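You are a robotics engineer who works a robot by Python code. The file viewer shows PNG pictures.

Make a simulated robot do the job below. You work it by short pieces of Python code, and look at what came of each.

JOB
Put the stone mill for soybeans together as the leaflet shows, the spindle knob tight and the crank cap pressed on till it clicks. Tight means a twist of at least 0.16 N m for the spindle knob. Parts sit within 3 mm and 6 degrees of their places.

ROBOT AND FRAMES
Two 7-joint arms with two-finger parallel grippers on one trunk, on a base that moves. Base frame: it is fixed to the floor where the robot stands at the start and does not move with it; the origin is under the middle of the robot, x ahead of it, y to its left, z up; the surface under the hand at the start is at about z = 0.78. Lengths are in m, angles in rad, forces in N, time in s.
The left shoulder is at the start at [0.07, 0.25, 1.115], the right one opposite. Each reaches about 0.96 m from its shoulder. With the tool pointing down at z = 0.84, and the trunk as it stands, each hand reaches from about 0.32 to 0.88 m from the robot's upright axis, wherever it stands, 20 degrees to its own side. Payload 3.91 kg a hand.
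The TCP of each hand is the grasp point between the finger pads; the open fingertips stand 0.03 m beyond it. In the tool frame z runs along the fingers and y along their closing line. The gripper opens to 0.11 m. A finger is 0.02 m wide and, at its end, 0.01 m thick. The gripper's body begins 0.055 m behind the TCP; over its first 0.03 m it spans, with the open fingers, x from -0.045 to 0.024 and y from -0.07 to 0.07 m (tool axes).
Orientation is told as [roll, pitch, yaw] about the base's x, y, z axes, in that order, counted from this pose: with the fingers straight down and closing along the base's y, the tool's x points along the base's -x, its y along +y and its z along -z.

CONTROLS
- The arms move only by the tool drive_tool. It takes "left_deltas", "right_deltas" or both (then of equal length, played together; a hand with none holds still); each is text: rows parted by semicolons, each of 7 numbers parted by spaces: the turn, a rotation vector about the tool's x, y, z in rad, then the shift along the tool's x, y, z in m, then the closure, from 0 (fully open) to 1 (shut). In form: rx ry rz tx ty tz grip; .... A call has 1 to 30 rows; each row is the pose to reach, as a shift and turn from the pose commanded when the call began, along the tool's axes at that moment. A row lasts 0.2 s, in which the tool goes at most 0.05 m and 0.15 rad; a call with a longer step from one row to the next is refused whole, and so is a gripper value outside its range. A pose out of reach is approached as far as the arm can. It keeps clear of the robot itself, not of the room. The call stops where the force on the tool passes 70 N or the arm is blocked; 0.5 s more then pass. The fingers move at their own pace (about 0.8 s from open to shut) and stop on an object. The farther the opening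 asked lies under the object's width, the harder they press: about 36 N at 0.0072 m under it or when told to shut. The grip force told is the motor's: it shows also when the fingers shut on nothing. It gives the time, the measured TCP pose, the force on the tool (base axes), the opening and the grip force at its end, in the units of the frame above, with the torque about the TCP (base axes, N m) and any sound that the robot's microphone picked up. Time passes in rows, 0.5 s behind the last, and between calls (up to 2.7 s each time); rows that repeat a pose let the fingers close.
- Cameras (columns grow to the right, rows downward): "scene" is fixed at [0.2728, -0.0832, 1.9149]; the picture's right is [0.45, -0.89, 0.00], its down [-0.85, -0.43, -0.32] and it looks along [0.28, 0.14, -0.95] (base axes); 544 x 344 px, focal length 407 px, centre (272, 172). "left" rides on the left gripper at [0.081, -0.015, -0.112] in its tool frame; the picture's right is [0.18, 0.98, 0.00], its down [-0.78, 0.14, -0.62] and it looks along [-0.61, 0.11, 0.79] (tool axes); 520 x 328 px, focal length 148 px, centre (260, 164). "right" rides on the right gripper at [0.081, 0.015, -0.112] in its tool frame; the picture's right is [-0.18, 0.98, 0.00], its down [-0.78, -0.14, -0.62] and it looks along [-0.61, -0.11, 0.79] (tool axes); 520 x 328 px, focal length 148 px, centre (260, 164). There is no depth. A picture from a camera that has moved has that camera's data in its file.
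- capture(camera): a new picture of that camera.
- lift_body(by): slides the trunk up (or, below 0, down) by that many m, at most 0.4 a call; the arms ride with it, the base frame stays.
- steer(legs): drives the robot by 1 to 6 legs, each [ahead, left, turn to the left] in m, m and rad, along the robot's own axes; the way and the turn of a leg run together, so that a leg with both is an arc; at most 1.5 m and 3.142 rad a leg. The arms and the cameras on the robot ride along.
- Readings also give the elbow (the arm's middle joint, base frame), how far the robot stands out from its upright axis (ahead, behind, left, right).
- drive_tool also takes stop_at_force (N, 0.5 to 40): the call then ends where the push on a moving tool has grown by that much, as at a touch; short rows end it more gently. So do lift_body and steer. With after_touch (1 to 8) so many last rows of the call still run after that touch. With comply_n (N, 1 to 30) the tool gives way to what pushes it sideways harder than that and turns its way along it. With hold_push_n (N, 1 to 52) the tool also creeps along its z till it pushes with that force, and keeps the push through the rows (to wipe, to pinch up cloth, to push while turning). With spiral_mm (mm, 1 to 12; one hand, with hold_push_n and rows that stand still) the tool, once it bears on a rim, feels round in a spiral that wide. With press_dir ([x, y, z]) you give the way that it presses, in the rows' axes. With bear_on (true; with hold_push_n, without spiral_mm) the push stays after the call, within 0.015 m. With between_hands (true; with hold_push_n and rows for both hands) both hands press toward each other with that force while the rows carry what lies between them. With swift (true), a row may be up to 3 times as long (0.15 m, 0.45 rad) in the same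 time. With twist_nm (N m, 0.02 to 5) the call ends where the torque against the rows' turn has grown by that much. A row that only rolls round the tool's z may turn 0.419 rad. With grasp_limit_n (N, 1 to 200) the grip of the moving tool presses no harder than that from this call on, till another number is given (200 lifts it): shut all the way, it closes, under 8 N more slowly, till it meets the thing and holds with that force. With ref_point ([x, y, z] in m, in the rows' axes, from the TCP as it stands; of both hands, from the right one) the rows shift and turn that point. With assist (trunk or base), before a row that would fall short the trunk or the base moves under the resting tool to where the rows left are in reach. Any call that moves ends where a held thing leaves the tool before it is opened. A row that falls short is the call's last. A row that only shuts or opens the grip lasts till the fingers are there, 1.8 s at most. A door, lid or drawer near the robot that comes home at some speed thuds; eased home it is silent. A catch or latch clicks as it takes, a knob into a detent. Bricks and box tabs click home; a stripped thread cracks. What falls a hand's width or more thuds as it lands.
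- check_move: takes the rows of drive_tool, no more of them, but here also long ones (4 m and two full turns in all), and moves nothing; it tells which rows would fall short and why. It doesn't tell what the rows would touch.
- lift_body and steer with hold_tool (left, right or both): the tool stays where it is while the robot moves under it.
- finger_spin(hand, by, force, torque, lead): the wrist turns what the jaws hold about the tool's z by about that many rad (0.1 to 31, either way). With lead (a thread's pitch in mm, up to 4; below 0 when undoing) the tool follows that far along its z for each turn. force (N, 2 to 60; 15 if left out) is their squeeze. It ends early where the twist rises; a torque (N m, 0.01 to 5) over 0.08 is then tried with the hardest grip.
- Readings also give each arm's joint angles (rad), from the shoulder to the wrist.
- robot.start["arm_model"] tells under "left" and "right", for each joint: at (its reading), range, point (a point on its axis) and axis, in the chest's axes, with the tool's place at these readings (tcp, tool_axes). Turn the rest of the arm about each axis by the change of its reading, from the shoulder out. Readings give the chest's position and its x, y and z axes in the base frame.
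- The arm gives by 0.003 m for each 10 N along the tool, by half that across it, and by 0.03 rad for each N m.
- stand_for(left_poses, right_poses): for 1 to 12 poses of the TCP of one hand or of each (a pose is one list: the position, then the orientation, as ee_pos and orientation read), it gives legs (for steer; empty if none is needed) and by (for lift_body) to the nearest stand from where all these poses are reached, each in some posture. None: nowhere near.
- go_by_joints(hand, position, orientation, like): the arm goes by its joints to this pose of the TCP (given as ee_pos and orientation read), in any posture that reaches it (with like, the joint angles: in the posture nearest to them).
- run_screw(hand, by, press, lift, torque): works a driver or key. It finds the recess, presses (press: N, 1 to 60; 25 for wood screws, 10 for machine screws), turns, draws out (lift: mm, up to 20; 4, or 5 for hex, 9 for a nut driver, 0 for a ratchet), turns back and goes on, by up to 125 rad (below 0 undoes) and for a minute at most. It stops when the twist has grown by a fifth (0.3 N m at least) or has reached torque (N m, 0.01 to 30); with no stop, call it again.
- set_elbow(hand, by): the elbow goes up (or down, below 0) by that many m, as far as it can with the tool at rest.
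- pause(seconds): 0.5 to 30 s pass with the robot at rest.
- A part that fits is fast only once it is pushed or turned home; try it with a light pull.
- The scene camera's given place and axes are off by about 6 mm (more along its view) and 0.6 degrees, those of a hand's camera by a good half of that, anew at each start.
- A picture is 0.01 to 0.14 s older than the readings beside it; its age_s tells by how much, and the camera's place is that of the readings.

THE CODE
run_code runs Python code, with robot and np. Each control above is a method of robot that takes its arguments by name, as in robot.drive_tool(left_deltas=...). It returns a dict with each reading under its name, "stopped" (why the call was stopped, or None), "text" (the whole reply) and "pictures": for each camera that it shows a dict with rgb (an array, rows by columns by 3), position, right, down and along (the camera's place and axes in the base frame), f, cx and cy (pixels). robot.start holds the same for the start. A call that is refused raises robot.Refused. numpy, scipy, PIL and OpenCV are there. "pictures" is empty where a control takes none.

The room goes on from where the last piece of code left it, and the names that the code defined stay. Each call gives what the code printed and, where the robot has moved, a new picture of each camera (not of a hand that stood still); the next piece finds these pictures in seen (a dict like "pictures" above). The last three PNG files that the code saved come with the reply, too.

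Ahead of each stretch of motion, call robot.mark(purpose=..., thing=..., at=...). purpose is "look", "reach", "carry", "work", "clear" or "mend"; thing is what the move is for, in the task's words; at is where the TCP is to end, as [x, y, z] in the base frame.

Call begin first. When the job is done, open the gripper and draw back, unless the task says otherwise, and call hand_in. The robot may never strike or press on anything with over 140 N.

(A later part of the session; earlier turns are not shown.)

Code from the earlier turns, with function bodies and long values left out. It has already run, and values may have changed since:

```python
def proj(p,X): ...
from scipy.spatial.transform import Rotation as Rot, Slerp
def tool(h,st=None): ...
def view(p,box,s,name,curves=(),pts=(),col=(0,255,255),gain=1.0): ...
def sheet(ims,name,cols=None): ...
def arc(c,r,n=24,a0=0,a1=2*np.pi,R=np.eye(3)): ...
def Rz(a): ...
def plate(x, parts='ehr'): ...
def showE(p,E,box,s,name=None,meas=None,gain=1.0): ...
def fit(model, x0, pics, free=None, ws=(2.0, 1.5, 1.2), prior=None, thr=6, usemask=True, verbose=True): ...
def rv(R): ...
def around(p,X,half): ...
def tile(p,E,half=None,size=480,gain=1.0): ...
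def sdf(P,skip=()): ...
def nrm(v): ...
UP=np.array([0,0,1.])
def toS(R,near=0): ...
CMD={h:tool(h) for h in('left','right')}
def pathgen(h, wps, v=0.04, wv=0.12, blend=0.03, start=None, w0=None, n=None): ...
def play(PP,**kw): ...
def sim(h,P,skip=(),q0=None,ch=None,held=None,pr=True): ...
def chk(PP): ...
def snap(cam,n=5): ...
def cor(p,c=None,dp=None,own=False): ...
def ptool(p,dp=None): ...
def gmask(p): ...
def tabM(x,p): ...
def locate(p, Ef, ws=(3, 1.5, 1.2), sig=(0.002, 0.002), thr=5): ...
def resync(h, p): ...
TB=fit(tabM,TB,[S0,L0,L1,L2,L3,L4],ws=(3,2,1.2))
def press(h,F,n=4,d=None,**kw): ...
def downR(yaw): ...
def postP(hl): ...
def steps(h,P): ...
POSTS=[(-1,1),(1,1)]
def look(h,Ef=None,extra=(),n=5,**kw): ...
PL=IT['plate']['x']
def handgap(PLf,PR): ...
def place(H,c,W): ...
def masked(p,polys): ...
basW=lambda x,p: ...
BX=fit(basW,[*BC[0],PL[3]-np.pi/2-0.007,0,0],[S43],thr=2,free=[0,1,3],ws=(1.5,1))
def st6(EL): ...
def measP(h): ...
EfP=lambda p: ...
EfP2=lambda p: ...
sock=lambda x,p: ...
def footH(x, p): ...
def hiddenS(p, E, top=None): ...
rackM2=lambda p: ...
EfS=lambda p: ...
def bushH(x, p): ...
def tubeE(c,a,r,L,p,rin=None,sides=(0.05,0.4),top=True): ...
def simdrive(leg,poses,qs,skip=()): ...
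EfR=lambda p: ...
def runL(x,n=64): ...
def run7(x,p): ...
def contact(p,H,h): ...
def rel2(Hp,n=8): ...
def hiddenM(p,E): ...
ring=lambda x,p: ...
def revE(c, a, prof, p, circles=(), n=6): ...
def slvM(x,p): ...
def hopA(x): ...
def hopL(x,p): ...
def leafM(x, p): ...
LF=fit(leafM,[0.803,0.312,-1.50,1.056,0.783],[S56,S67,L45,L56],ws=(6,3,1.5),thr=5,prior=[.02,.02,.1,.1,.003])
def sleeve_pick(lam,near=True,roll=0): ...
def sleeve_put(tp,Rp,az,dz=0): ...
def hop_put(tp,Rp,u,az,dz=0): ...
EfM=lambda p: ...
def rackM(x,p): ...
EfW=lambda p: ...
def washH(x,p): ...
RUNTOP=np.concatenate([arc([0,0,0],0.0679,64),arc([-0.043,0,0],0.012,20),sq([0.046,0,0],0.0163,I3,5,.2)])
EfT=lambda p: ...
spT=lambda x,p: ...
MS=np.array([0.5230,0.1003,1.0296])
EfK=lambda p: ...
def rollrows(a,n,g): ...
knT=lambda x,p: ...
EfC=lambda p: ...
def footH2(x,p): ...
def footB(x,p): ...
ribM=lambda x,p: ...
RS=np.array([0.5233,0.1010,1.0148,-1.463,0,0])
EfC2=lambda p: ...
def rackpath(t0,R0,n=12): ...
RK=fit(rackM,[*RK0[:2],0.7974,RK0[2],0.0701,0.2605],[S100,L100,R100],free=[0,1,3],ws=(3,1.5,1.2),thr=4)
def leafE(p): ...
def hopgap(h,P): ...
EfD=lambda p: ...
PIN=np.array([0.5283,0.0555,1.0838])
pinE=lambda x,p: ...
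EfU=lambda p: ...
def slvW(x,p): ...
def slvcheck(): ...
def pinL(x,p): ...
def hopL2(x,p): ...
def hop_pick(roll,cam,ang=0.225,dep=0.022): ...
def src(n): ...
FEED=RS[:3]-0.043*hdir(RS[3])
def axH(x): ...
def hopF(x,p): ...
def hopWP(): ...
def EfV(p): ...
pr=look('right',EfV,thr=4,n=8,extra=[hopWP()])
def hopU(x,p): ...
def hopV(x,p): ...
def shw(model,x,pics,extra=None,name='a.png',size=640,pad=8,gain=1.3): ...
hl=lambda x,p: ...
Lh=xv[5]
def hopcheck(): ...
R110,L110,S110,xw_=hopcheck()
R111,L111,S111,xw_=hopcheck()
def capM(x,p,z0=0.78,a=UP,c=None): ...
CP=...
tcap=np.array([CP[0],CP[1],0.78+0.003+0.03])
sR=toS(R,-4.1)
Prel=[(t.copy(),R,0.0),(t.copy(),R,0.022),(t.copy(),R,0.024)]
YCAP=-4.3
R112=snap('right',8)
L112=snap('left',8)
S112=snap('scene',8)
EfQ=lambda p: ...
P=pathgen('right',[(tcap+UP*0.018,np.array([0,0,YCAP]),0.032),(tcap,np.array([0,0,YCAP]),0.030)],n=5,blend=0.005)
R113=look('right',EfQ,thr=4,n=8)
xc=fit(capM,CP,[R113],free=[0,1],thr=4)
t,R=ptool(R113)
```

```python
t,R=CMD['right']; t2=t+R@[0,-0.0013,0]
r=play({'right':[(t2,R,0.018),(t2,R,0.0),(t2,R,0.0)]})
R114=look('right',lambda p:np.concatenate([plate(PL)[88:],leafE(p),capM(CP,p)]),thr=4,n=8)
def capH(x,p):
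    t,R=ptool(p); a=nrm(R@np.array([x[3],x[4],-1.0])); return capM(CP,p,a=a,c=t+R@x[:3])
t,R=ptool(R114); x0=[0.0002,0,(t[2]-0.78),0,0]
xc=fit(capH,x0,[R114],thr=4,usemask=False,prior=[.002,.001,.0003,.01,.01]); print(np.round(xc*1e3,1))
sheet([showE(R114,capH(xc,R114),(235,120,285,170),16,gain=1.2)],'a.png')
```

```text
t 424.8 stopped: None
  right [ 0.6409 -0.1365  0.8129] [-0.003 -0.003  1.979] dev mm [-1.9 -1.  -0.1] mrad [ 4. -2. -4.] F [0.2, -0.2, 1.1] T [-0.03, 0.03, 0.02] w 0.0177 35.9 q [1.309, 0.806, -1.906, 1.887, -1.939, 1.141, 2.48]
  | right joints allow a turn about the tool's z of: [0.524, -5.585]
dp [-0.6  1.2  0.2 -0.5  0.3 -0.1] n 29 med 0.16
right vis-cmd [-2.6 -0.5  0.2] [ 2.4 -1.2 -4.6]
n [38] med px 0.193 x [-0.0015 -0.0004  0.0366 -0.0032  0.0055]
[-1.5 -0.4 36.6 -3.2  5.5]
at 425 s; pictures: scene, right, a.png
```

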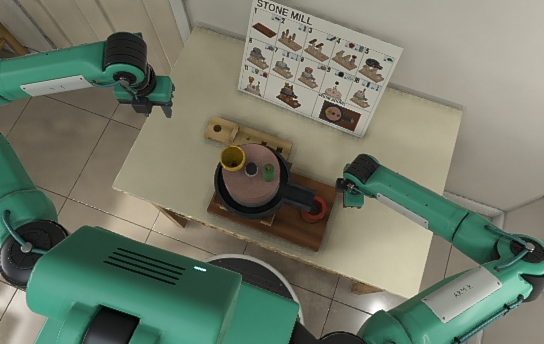

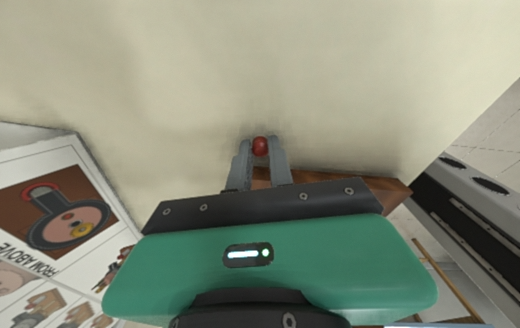

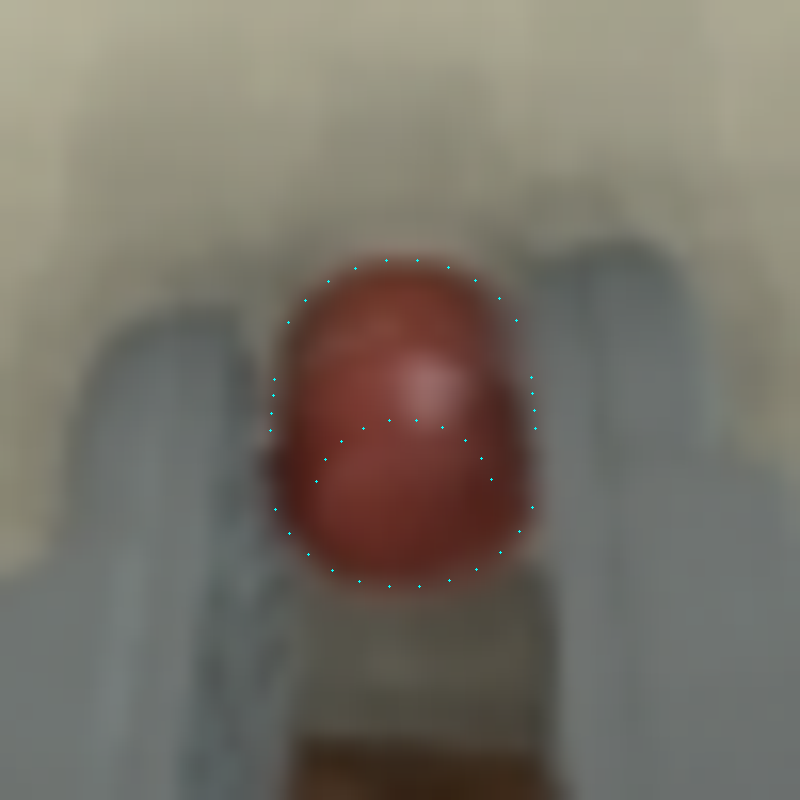

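```python
xc=fit(capH,x0,[R114],free=[0,1],thr=4,usemask=False); print(np.round(xc*1e3,1))
HCAP=(np.array(xc[:3]),ptool(R114)[1].T@Rz(0))
def tipM(x,p):
    c=np.array(x[:3]); a=UP; rp,hc,rtp=x[3:6]
    eye=cor(p)['position']; d=eye-c; u=nrm(d-a*(d@a)); F=np.stack([u,np.cross(a,u),a],1)
    return np.concatenate([revE(c,a,[((-0.0085,rp),(-hc-0.0005,rp))],p,[],n=5),arc(c-a*hc,rp,10,np.pi-1.4,np.pi+1.4,F),arc(c,rtp,8,-1.4,1.4,F)])
def hanM(x,p):
    c=np.array(x[:3]); eye=cor(p)['position']; d=eye-c; u=nrm(d-UP*(d@UP)); F=np.stack([u,np.cross(UP,u),UP],1)
    return np.concatenate([arc(c,x[3],24,R=F),arc(c,x[4],8,-1.4,1.4,F)])
L112=look('left',EfV,thr=4,n=10)
pp_=[pr,R110,R111]
for p in pp_+[L112]: p.pop('mask',None); p['mask']=gmask(p).copy()
xt=fit(tipM,[*PIN,0.0046,0.001,0.0038],pp_,free=[0,1,2,3,5],thr=4,ws=(2.5,1.5,1.2)); xn=fit(hanM,[*PIN[:2],1.0736,0.0124,0.0058],pp_,thr=4,ws=(2.5,1.5,1.2))
sheet([tile(p,np.concatenate([tipM(xt,p),hanM(xn,p)]),size=500,gain=1.3) for p in pp_+[L112,S112]]+[showE(R114,capH(xc,R114),(235,120,285,170),10,gain=1.2)],'a.png',cols=3)
```

```text
n [38] med px 0.274 x [0.0003 0.0001 0.0332 0.     0.    ]
[ 0.3  0.1 33.2  0.   0. ]
dp [ 2.1 -0.2 -1.  -1.4 -0.1 -0.5] n 117 med 0.17
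left vis-cmd [ 0.1  2.  -1.8] [-2.1 -1.6 -0.3]
n [25, 26, 28] med px 0.241 x [0.5282 0.0563 1.0851 0.0048 0.001  0.0032]
n [30, 31, 30] med px 0.104 x [0.5285 0.0568 1.075  0.0128 0.0059]
at 425 s; pictures: a.png
```

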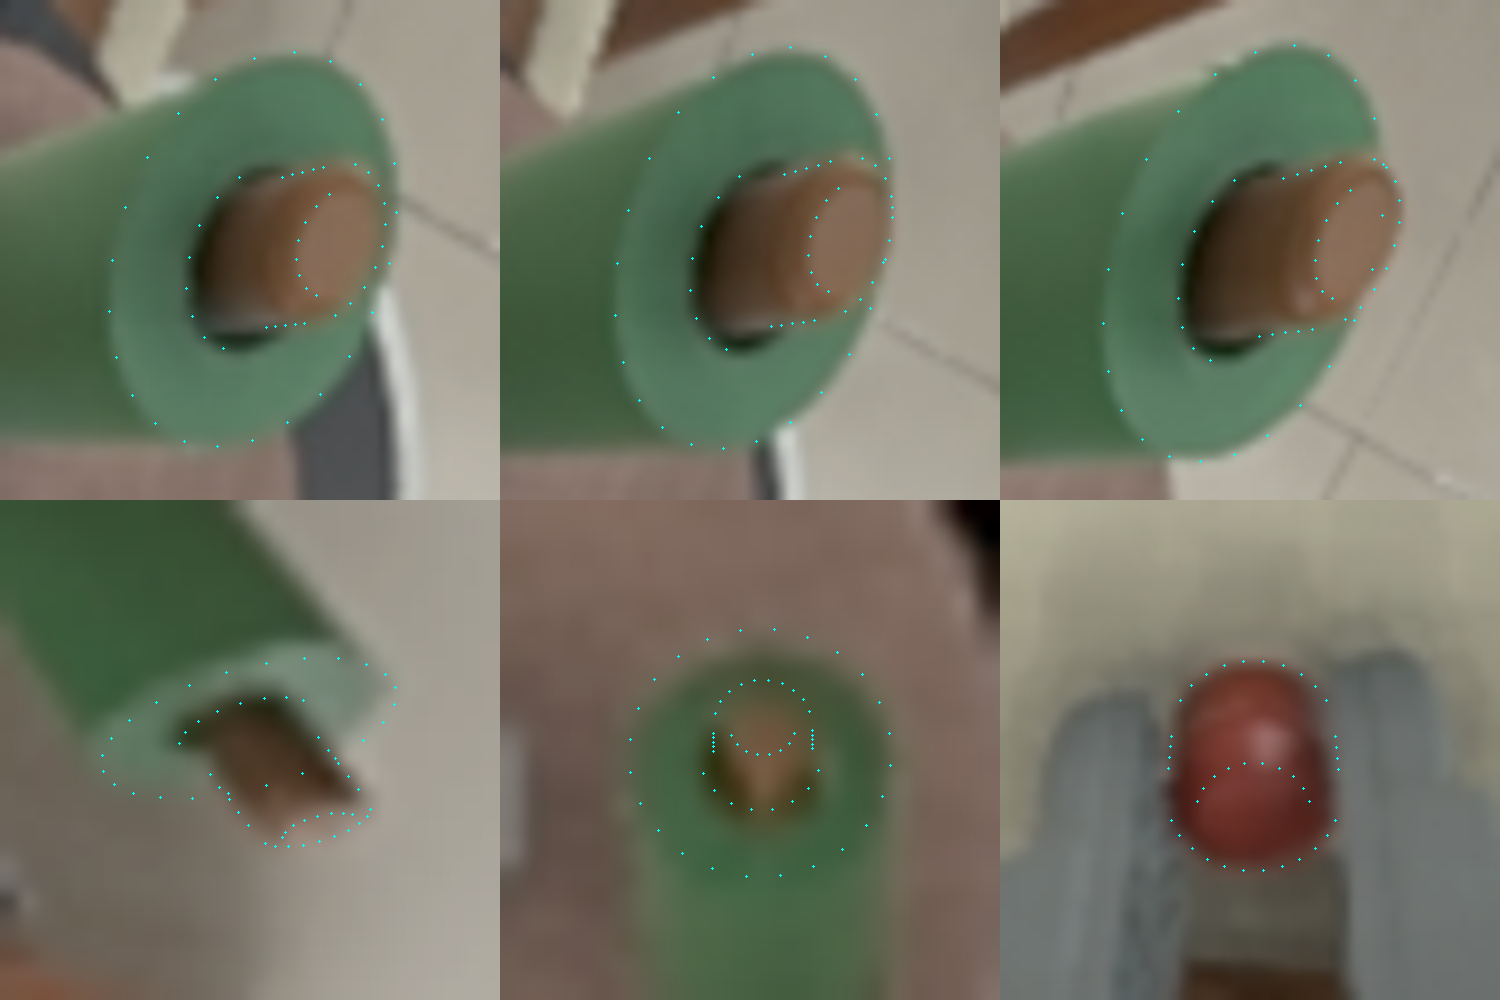

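```python
resync('right',R114)
PIN=np.array([0.5282,0.0560,1.0845])
HCAP=(np.array([0.0003,0.0,0.0331]),downR(0).T@Rz(0)@np.eye(3))
WCAP=Rz(YCAP)   # so that R = downR(YCAP)
tg,Rg=place(HCAP,PIN+UP*0.007,WCAP); print(tg,toS(Rg,-4.3))
capT=np.array([HCAP[0]+[0.009*np.cos(b),0.009*np.sin(b),-s] for s in(0,0.013) for b in np.linspace(0,2*np.pi,12,endpoint=False)])
sC=np.array([0,0,YCAP]); t,R=CMD['right']
P=pathgen('right',[(t+[0.008,-0.006,0.07],sC,0),(np.array([0.625,-0.09,1.07]),sC,0),(tg+[0.02,-0.03,0.035],sC,0),(tg,sC,0)],blend=0.06,v=0.038)
print(len(P),steps('right',P)); qs=sim('right',P,held=capT,skip=('cap',)); print(sorted((sdf(capT@R.T+t,('cap','table')),i) for i,(t,R,w) in enumerate(P))[:5]); chk({'right':P}); print(np.round(qs[-1],2),handgap([(*CMD['left'],0.04)]*len(P),P))
```

```text
resync [-2.6 -0.5  0.2] [ 2.4 -1.2 -4.6]
[0.5281 0.0563 1.1246] [ 0.   0.  -4.3]
14 (np.float64(0.0377), np.float64(0.003))
right rows 14 ikerr 0.000 margin 0.16 {'fing': (0.0096, 'pin', 13), 'body': (0.025, 'cup', 0), 'arm': (0.0644, 'spout', 0), 'held': (0.0065, 'pin', 13)}
[((0.0065, 'pin'), 13), ((0.0131, 'pin'), 12), ((0.0222, 'plate'), 0), ((0.0311, 'pin'), 11), ((0.0345, 'plate'), 1)]
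check: every row is in reach
[ 2.27  0.28 -2.06  2.12 -1.07  1.05  2.81] 0.158
at 425 s; pictures: scene
```

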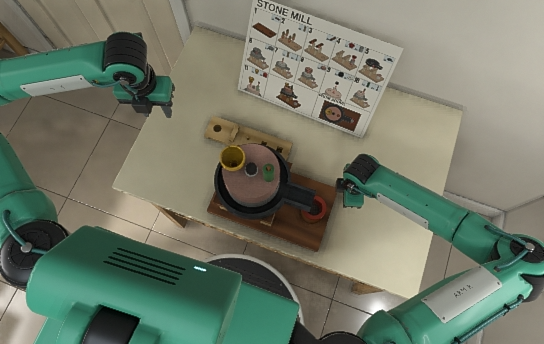

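```python
robot.mark(purpose='carry',thing='crank cap',at=[float(a) for a in tg-UP*0.007])
r=play({'right':P})
def hopS(p):
    m=FEED+UP*(Lh-0.012); return np.concatenate([arc(m,0.0286,20),arc(m,0.0252,20)])
def capW(x,p): return capM(CP,p,a=nrm(np.array([x[3],x[4],1.0])),c=x[:3])
def capcheck():
    t,R=tool('right'); cw=capT@R.T+t
    hp_=np.array([[PIN[0]+0.014*np.cos(b),PIN[1]+0.014*np.sin(b),z] for z in(1.015,1.076) for b in np.linspace(0,6.28,12)])
    ho_=np.array([[FEED[0]+r_*np.cos(b),FEED[1]+r_*np.sin(b),z] for z,r_ in((1.015,.016),(1.05,.03),(1.064,.03)) for b in np.linspace(0,6.28,12)])
    Ef=lambda p:np.concatenate([st6(RUNTOP)(RS,p)[:64],basW(BX,p)[~hiddenS(p,basW(BX,p))],knT([*MS[:2],1.0345],p),rackM(RK,p),plate(PL)[88:][~hiddenM(p,plate(PL)[88:])]])
    pr=look('right',Ef,thr=4,n=10,extra=[cw,hp_,ho_]); pl=look('left',Ef,thr=4,n=12,extra=measP('right')+[hp_,ho_]); ps=snap('scene',8)
    for p in (pr,pl): p.pop('mask',None); p['mask']=gmask(p).copy()
    t,R=ptool(pr); c=t+R@HCAP[0]; print('cap by hand - PIN',np.round((c-PIN)*1e3,1),np.round(-R[:,2],4))
    return pr,pl,ps,c
R115,L115,S115,cc=capcheck()
E_=lambda p:np.concatenate([capW([*cc,0,0],p),tipM([*PIN,*xt[3:]],p),hanM([*xn[:2],1.0745,*xn[3:]],p)])
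sheet([tile(p,E_(p),size=800,gain=1.3) for p in (R115,L115)]+[view(cor(p),around(p,PIN,hf),800/(2*hf),None,gain=1.3) for p,hf in ((R115,22),(L115,16))],'a.png',cols=2)
```

```text
t 428.4 stopped: None
  right [0.5269 0.0559 1.1231] [-0.002  0.003  1.982] dev mm [-1.2 -0.4 -1.5] mrad [-2. -3. -1.] F [-0.1, 0.2, 0.2] T [0.02, -0.01, 0.01] w 0.0177 36.3 q [1.782, 0.393, -1.583, 2.129, -1.375, 1.529, 3.012]
  | right joints allow a turn about the tool's z of: [0.0, -5.934]
dp [ 2.1  0.8  1.  -1.5  1.3 -3. ] n 158 med 0.23
right vis-cmd [ 0.7  0.8 -1. ] [-3.8 -3.7 -4.4]
dp [ 1.5  1.4  0.  -1.2  0.8 -1. ] n 114 med 0.16
left vis-cmd [-0.   3.6 -1.5] [-3.1 -1.8 -0.9]
cap by hand - PIN [0.9 0.7 6. ] [-0.0037  0.0038  1.    ]
at 428 s; pictures: scene, right, a.png
```

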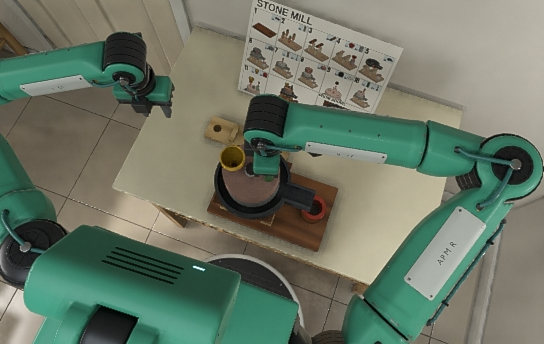

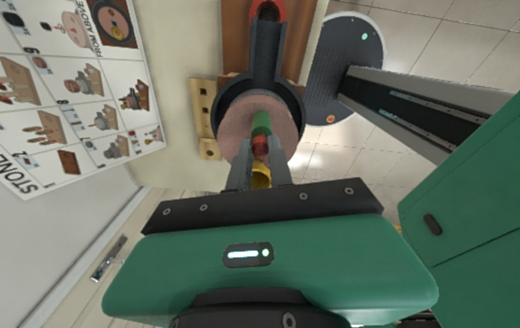

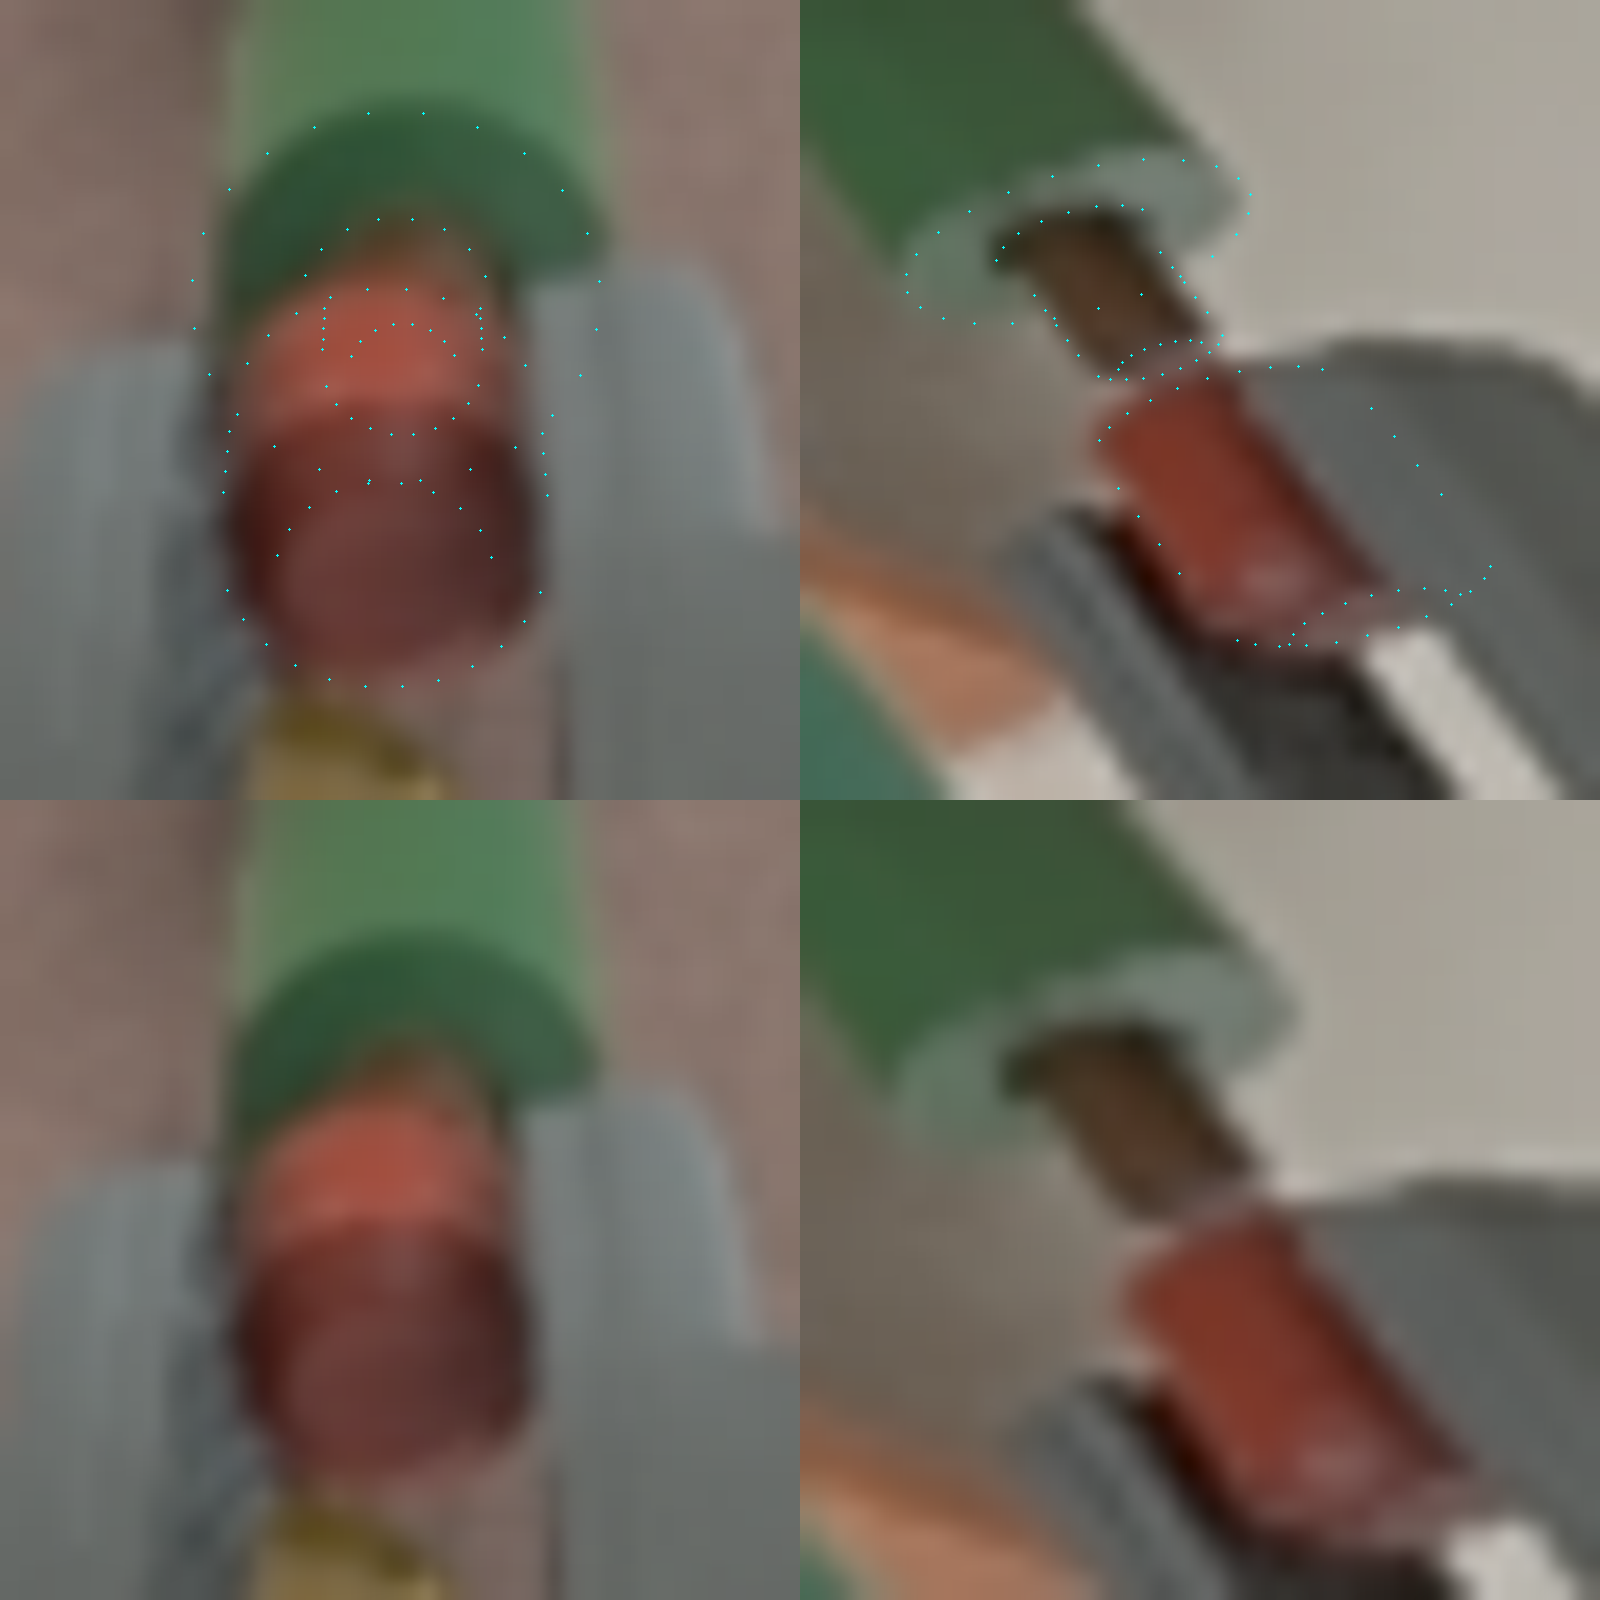

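```python
def hanM2(x,p):
    c=np.array(x[:3]); eye=cor(p)['position']; d=eye-c; u=nrm(d-UP*(d@UP)); F=np.stack([u,np.cross(UP,u),UP],1)
    side=revE(c,UP,[((-0.016,x[3]),(-0.002,x[3]))],p,[],n=5)
    if p is R115: return np.concatenate([arc(c,x[3],14,-1.25,1.25,F),side])
    if p['cam']=='left': return np.concatenate([arc(c,x[3],10,-1.0,1.0,F),side])
    return np.concatenate([arc(c,x[3],24,R=F),side])
al_=[pr,R110,R111,R115,L112,L115]
for p in al_: p.pop('mask',None); p['mask']=gmask(p).copy()
xn2=fit(hanM2,[0.528,0.0563,1.074,0.0126],al_,thr=4,ws=(2,1.5,1.2),usemask=False)
for p in al_: print(p['cam'],np.round((fit(hanM2,xn2,[p],free=[0,1],thr=4,usemask=False,verbose=False)-xn2)[:2]*1e3,2))
def tipM2(x,p):
    E=tipM(x,p); return E[:10] if p is L115 else E
xt2=fit(tipM2,[0.5278,0.056,1.0843,0.0047,0.001,0.0032],[pr,R110,R111,L112,L115],free=[0,1,2,3,5],thr=4,usemask=False)
# pin relative to handle, view by view
for p in [pr,R110,R111,L112,L115]:
    a=fit(hanM2,xn2,[p],free=[0,1] if p['cam']=='right' else [0,2],thr=4,usemask=False,verbose=False); b=fit(tipM2,xt2,[p],free=[0,1] if p['cam']=='right' else [0],thr=4,usemask=False,verbose=False); print(p['cam'],np.round((b[:2]-a[:2])*1e3,2),np.round(b[:2],4))
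xc2=fit(capH,xc,[R115],free=[0,1],thr=4,usemask=False)
def capL(x,p):
    c=np.array(x[:3]); E=revE(c,UP,[((0.001,0.009),(0.008,0.009))],p,[],n=6); eye=cor(p)['position']; d=eye-c; u=nrm(d-UP*(d@UP)); F=np.stack([u,np.cross(UP,u),UP],1)
    uv=proj(cor(p),E[:,0]); k=0 if uv[:6,0].mean()<uv[6:,0].mean() else 1
    return np.concatenate([E[6*k:6*k+6],arc(c,0.009,6,*((0.2,1.3) if k==0 else (-1.3,-0.2)),F)])
xl=fit(capL,cc,[L115],free=[0,2],thr=4,usemask=False); print('cap by left',np.round((xl-xt2[:3])*1e3,1),'by hand',np.round((cc-xt2[:3])*1e3,1))
sheet([tile(R115,np.concatenate([hanM2(xn2,R115),capH(xc2,R115)]),size=640,gain=1.3),tile(L115,np.concatenate([hanM2(xn2,L115),tipM2(xt2,L115),capL(xl,L115)]),size=640,gain=1.3),tile(R111,np.concatenate([hanM2(xn2,R111),tipM2(xt2,R111)]),size=640,gain=1.3)],'a.png')
```

```text
n [32, 33, 32, 22, 20, 20] med px 0.193 x [0.5276 0.0563 1.0736 0.0128]
right [-0.01  0.04]
right [-0.05  0.08]
right [ 0.   -0.21]
right [-0.23  0.03]
left [0.75 0.2 ]
left [0.51 0.29]
n [24, 26, 27, 24, 10] med px 0.207 x [0.5282 0.0563 1.0851 0.0048 0.001  0.0032]
right [0.65 0.06] [0.5283 0.0564]
right [ 0.5 -0. ] [0.5281 0.0564]
right [0.64 0.13] [0.5283 0.0562]
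left [0.17 0.02] [0.5285 0.0563]
left [0.08 0.02] [0.5281 0.0563]
n [35] med px 0.277 x [0.0009 0.0004 0.0332 0.     0.    ]
n [12] med px 0.099 x [0.5284 0.0567 1.0902]
cap by left [0.2 0.4 5.1] by hand [0.8 0.4 5.4]
at 428 s; pictures: a.png
```

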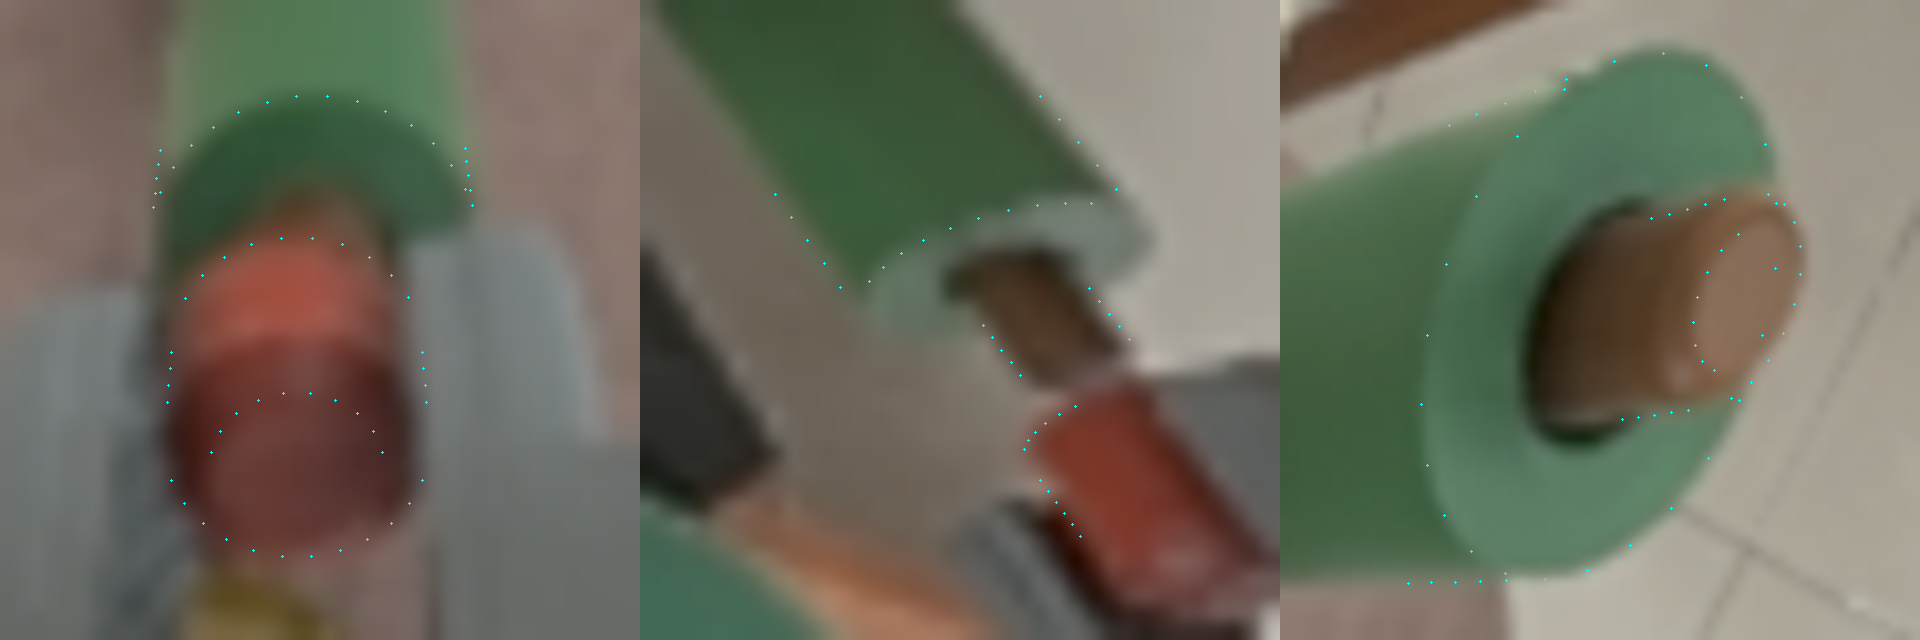

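```python
t,R=CMD['right']; R2=Rz(0.06)@Rot.from_rotvec([0.003,0.003,0]).as_matrix()@R
d=np.array([-0.0006,-0.0001,-0.0033])
r=play({'right':[(t+d*0.6,Rz(0.035)@R,0),(t+d,R2,0)]})
R116,L116,S116,cc=capcheck()
def relcheck(pr,pl,cc):
    global R115,L115
    keep=(R115,L115); R115,L115=pr,pl
    a=fit(hanM2,xn2,[pr],free=[0,1],thr=4,usemask=False,verbose=False); b=fit(hanM2,xn2,[pl],free=[0,2],thr=4,usemask=False,verbose=False)
    pn=fit(tipM2,xt2,[pl],free=[0],thr=4,usemask=False,verbose=False); l=fit(capL,cc,[pl],free=[0,2],thr=4,usemask=False,verbose=False)
    t,R=ptool(pr); h_=fit(capH,xc,[pr],free=[0,1],thr=4,usemask=False,verbose=False); c2=t+R@h_[:3]
    print('right: cap-handle',np.round((cc-a[:3])*1e3,1),np.round((c2-a[:3])*1e3,1),' left: cap-handle',np.round((l-b[:3])*1e3,1),'cap-pin',np.round((l-pn[:3])*1e3,1))
    sheet([tile(pr,np.concatenate([hanM2(a,pr),capH(h_,pr)]),size=700,gain=1.3),tile(pl,np.concatenate([hanM2(b,pl),tipM2(pn,pl),capL(l,pl)]),size=700,gain=1.3)],'a.png')
    R115,L115=keep
relcheck(R116,L116,cc)
```

```text
t 429.1 stopped: None
  right [0.5263 0.0554 1.1205] [-0.001  0.005  2.045] dev mm [-1.2 -0.8 -0.8] mrad [-7. -6.  2.] F [-0.2, -0.8, -0.1] T [-0.01, -0.01, -0.01] w 0.0177 36.1 q [1.773, 0.396, -1.583, 2.133, -1.381, 1.531, 2.951]
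  | right joints allow a turn about the tool's z of: [0.0, -5.934]
dp [ 2.1  0.8  0.4 -0.3  1.  -4.9] n 159 med 0.21
right vis-cmd [ 1.4 -0.7 -0.5] [-8.  -5.2 -3.1]
dp [ 1.5  1.4  0.2 -0.7  1.  -0.9] n 114 med 0.15
left vis-cmd [ 0.   3.5 -1.4] [-2.5 -1.5 -0.7]
cap by hand - PIN [ 0.9 -1.   3.2] [-0.002   0.0052  1.    ]
right: cap-handle [ 1.9 -1.3 14.1] [ 1.9 -1.8 14. ]  left: cap-handle [ 0.1 -1.3 13.8] cap-pin [-0.  -1.3  2.2]
at 429 s; pictures: scene, right, a.png
```

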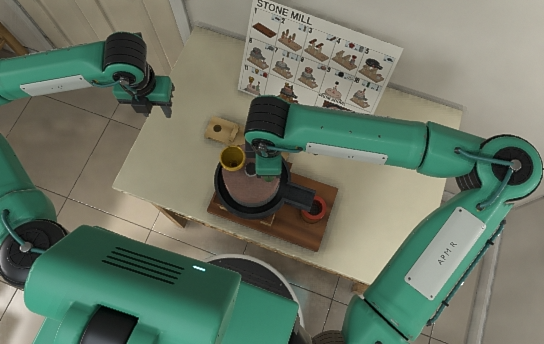

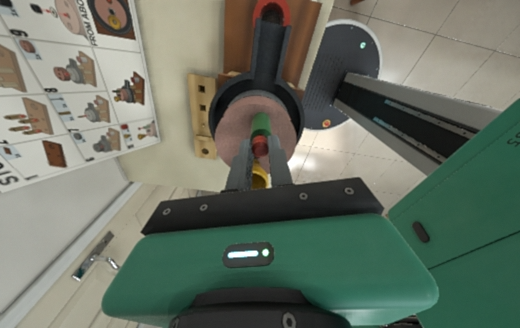

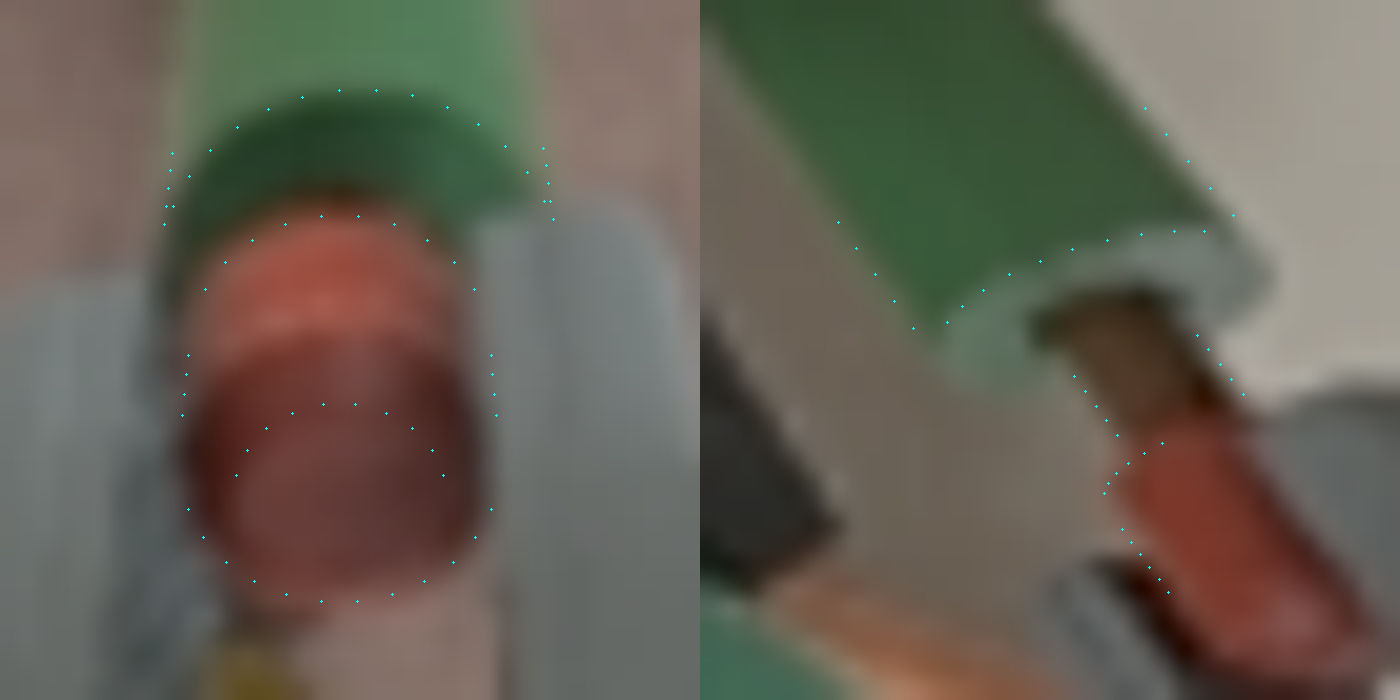

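```python
t,R=CMD['right']; d=np.array([-0.0009,0.0010,0]); z0=tool('right')[0][2]
P=[(t+d-UP*0.0005,R,0)]+[(t+d-UP*(0.0005+0.002*(i+1)),R,0) for i in range(7)]
r=play({'right':P},stop_at_force=4); print('went down mm',(z0-tool('right')[0][2])*1e3)
R117,L117,S117,cc=capcheck(); relcheck(R117,L117,cc)
```

```text
t 431.5 stopped: stopped in row 8 (right hand): the force on the tool changed by as much as was asked; the commanded pose now lies on the row's line, as far along as the tool got
  right [0.5268 0.0563 1.11  ] [0.001 0.005 2.044] dev mm [ 0.2 -0.9  3.2] mrad [-8. -5.  1.] F [-0.7, 0.6, 2.1] T [-0.01, -0.02, 0.01] w 0.0177 35.6 q [1.758, 0.391, -1.599, 2.136, -1.407, 1.52, 2.958]
  | right joints allow a turn about the tool's z of: [0.0, -5.934]
  | stopped in row 8 (right hand): the force on the tool changed by as much as was asked; the commanded pose now lies on the row's line, as far along as the tool got
went down mm 10.499999999999954
dp [ 1.7  1.   0.2  0.1  0.6 -4.2] n 155 med 0.21
right vis-cmd [ 1.8  0.5 -0.3] [-0.1 -0.2 -4.3]
dp [ 1.7  1.5  0.  -1.1  1.4 -1.3] n 116 med 0.17
left vis-cmd [ 0.2  3.6 -1.5] [-2.9 -1.1 -1.1]
cap by hand - PIN [ 0.6  0.4 -7.9] [-0.0016  0.005   1.    ]
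right: cap-handle [ 1.5 -0.5  3. ] [ 1.5 -1.   2.8]  left: cap-handle [-0.5  0.1  2.1] cap-pin [ 2.9  0.1 -9.8]
at 431 s; pictures: scene, right, a.png
```

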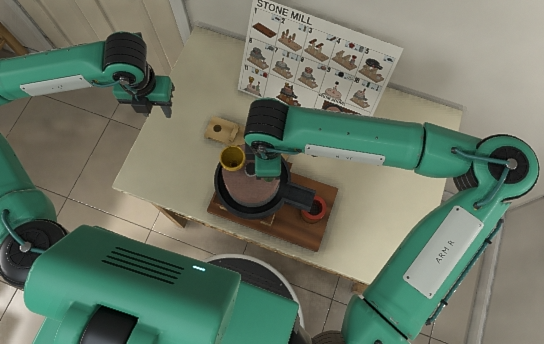

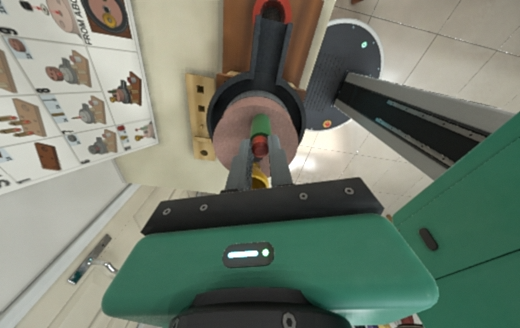

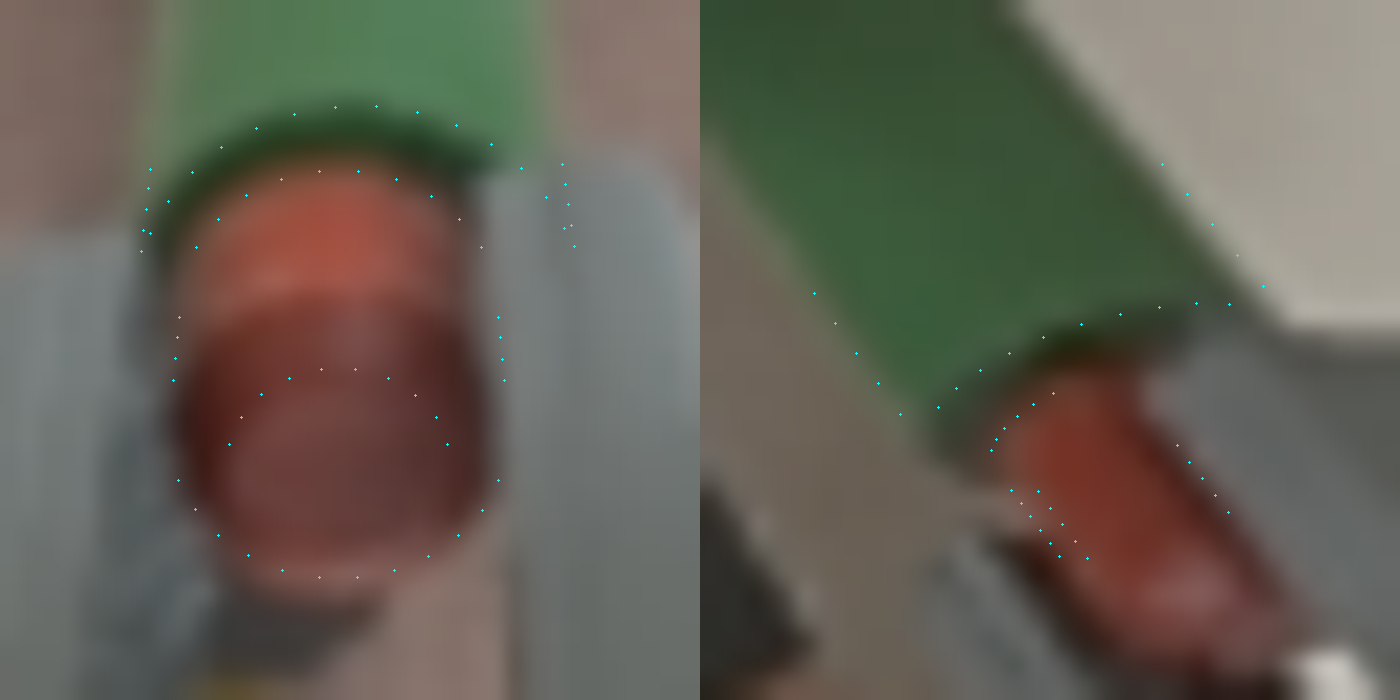

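```python
robot.mark(purpose='work',thing='crank cap',at=[float(a) for a in tool('right')[0]-UP*0.002])
r=press('right',25,n=6); print(r['text'])
R118,L118,S118,cc=capcheck(); relcheck(R118,L118,cc)
```

```text
t 432.8 stopped: None
  right [0.5262 0.0568 1.1077] [-0.002  0.002  2.046] dev mm [-0.6  0.5 -2.3] mrad [ 4. -1.  2.] F [-0.5, -1.3, 23.9] T [-0.05, 0.05, -0.01] w 0.0177 35.9 q [1.751, 0.391, -1.602, 2.135, -1.415, 1.517, 2.955]
  | right joints allow a turn about the tool's z of: [0.0, -5.934]
  | heard: snap
went [-0.6  0.5 -2.3] [0.06, -1.15, 19.25]
time: 432.8
left_ee_pos: [0.527, 0.3434, 1.1091]
left_orientation: [0.003, 0.003, -2.733]
left_force: [-0.9, -0.2, 0.4]
left_mean force: [-0.13, -0.08, 0.03]
left_torque: [0.01, 0.02, 0.02]
left_grip_width: 0.0405
left_finger_force: 0.1
left_joint angles: [1.415, 1.077, -1.23, 2.248, -1.504, 1.772, 1.452]
left_elbow: [0.3273, 0.6427, 1.2247]
right_ee_pos: [0.5262, 0.0568, 1.1077]
right_orientation: [-0.002, 0.002, 2.046]
right_force: [-0.5, -1.3, 23.9]
right_mean force: [0.06, -1.15, 19.25]
right_torque: [-0.05, 0.05, -0.01]
right_grip_width: 0.0177
right_finger_force: 35.9
right_joint angles: [1.751, 0.391, -1.602, 2.135, -1.415, 1.517, 2.955]
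right_elbow: [0.6117, -0.3043, 1.3186]
right joints allow a turn about the tool's z of: [0.0, -5.934]
trunk travel left (down, up): [-0.684, 0.256]
robot x, y, heading: [0.1232, 0.0218, 0.123]
stands out: [0.539, 0.29, 0.67, 0.446]
chest position: [0.1262, 0.0252, 1.2487]
chest axes: [[0.9926, 0.1217, -0.0019], [-0.1217, 0.9926, -0.0009], [0.0018, 0.0011, 1.0]]
heard: snap
dp [ 2.   0.7  0.4  0.6  0.6 -4.2] n 155 med 0.19
right vis-cmd [1.8 0.2 0.1] [-0.3 -1.4 -4.8]
dp [ 1.4  1.4 -0.9 -2.3  0.8 -0.7] n 112 med 0.17
left vis-cmd [-0.8  3.2 -1.9] [-4.2 -2.4 -1.2]
cap by hand - PIN [ 0.1  0.7 -9.8] [-0.0041  0.0012  1.    ]
right: cap-handle [ 0.5 -1.2  1.1] [ 0.6 -1.4  1. ]  left: cap-handle [-1.5  0.4 -1.4] cap-pin [ -6.4   0.4 -11.1]
at 433 s; pictures: scene, a.png
```

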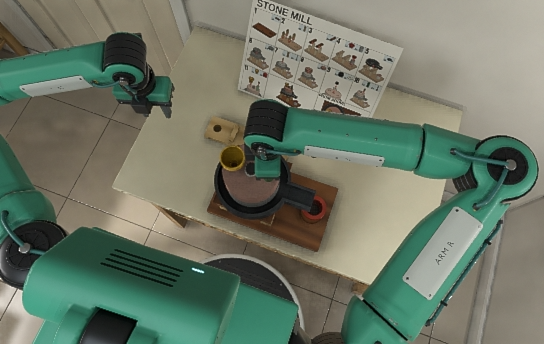

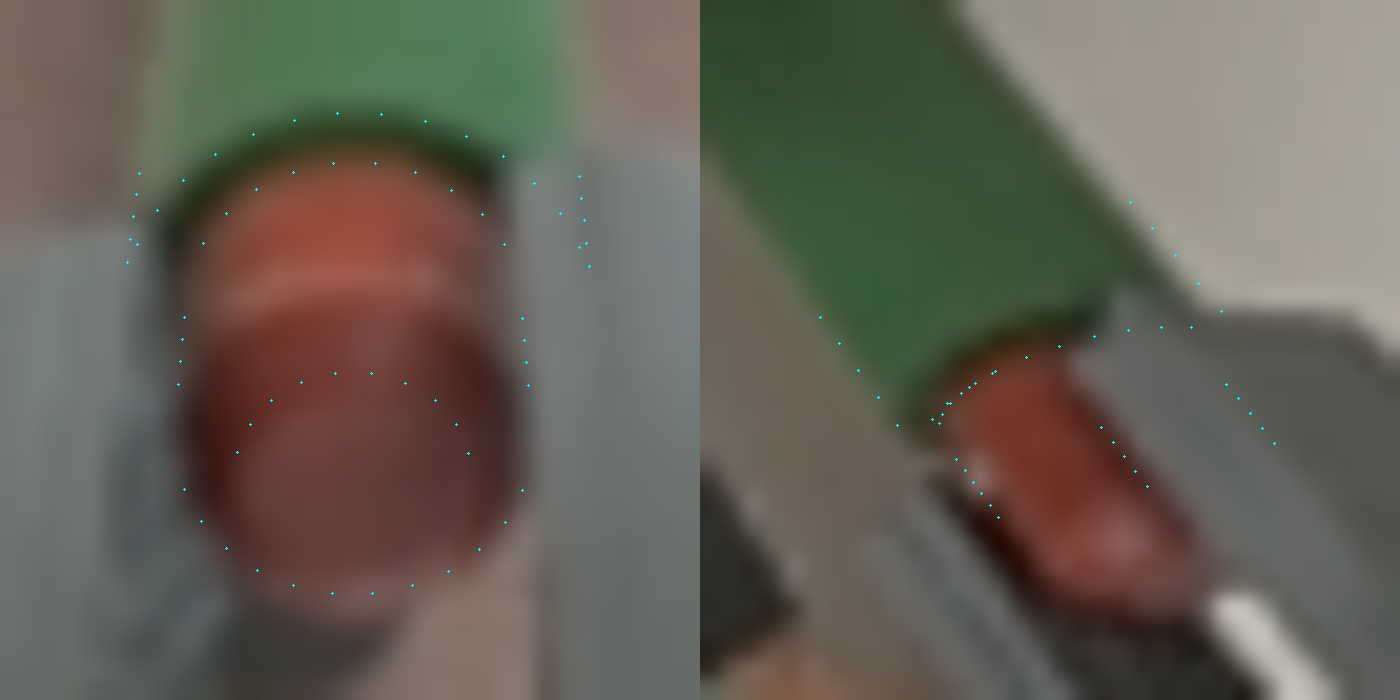

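```python
t,R=tool('right'); CMD['right']=(t-UP*0.0072,R); tz=t.copy()
r=play({'right':[(t-UP*0.004,R,0),(t-UP*0.0005,R,0)]})
r=play({'right':[(t+UP*0.0006,R,0),(t+UP*0.0017,R,0)]},stop_at_force=4); print('rose mm',np.round((tool('right')[0]-tz)*1e3,1), r.get('right_mean force'))
R119,L119,S119,cc=capcheck()
for p in (L115,L118,L119):
    def hanZ(x,p_):
        c=np.array(x[:3]); eye=cor(p_)['position']; d=eye-c; u=nrm(d-UP*(d@UP)); F=np.stack([u,np.cross(UP,u),UP],1); return arc(c,0.0126,10,-1.0,1.0,F)
sheet([view(cor(p),around(L118,PIN-UP*0.02,30),10,None,gain=1.3) for p in (L117,L118,L119)]+[view(cor(p),(235,105,285,165),10,None,gain=1.3) for p in (R117,R118,R119)],'a.png',cols=3)
```

```text
t 433.4 stopped: None
  right [0.5263 0.0573 1.108 ] [0.    0.007 2.044] dev mm [0.1 0.5 0.8] mrad [-5. -1. -2.] F [-0.3, -1.1, 6.9] T [-0.05, 0.03, 0.01] w 0.0177 36.2 q [1.754, 0.387, -1.6, 2.133, -1.41, 1.52, 2.958]
  | right joints allow a turn about the tool's z of: [0.0, -5.934]
t 434.1 stopped: None
  right [0.5267 0.0568 1.1082] [0.001 0.001 2.044] dev mm [ 0.5  0.  -1.2] mrad [-0.  3. -2.] F [-0.5, -1.5, 2.5] T [-0.04, 0.03, 0.02] w 0.0177 35.8 q [1.752, 0.393, -1.599, 2.135, -1.408, 1.517, 2.957]
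  | right joints allow a turn about the tool's z of: [0.0, -5.934]
rose mm [0.5 0.  0.5] None
dp [ 2.2  1.3  0.1  0.5  1.5 -4.7] n 158 med 0.24
right vis-cmd [ 2.3  0.3 -1.5] [-0.8  3.6 -6.4]
dp [ 0.7  1.1 -0.7 -1.2  0.5 -1.2] n 114 med 0.17
left vis-cmd [-0.1  3.4 -1.9] [-4.1 -2.2 -0.7]
cap by hand - PIN [ 0.4  0.8 -9.7] [0.0009 0.0017 1.    ]
at 434 s; pictures: scene, a.png
```

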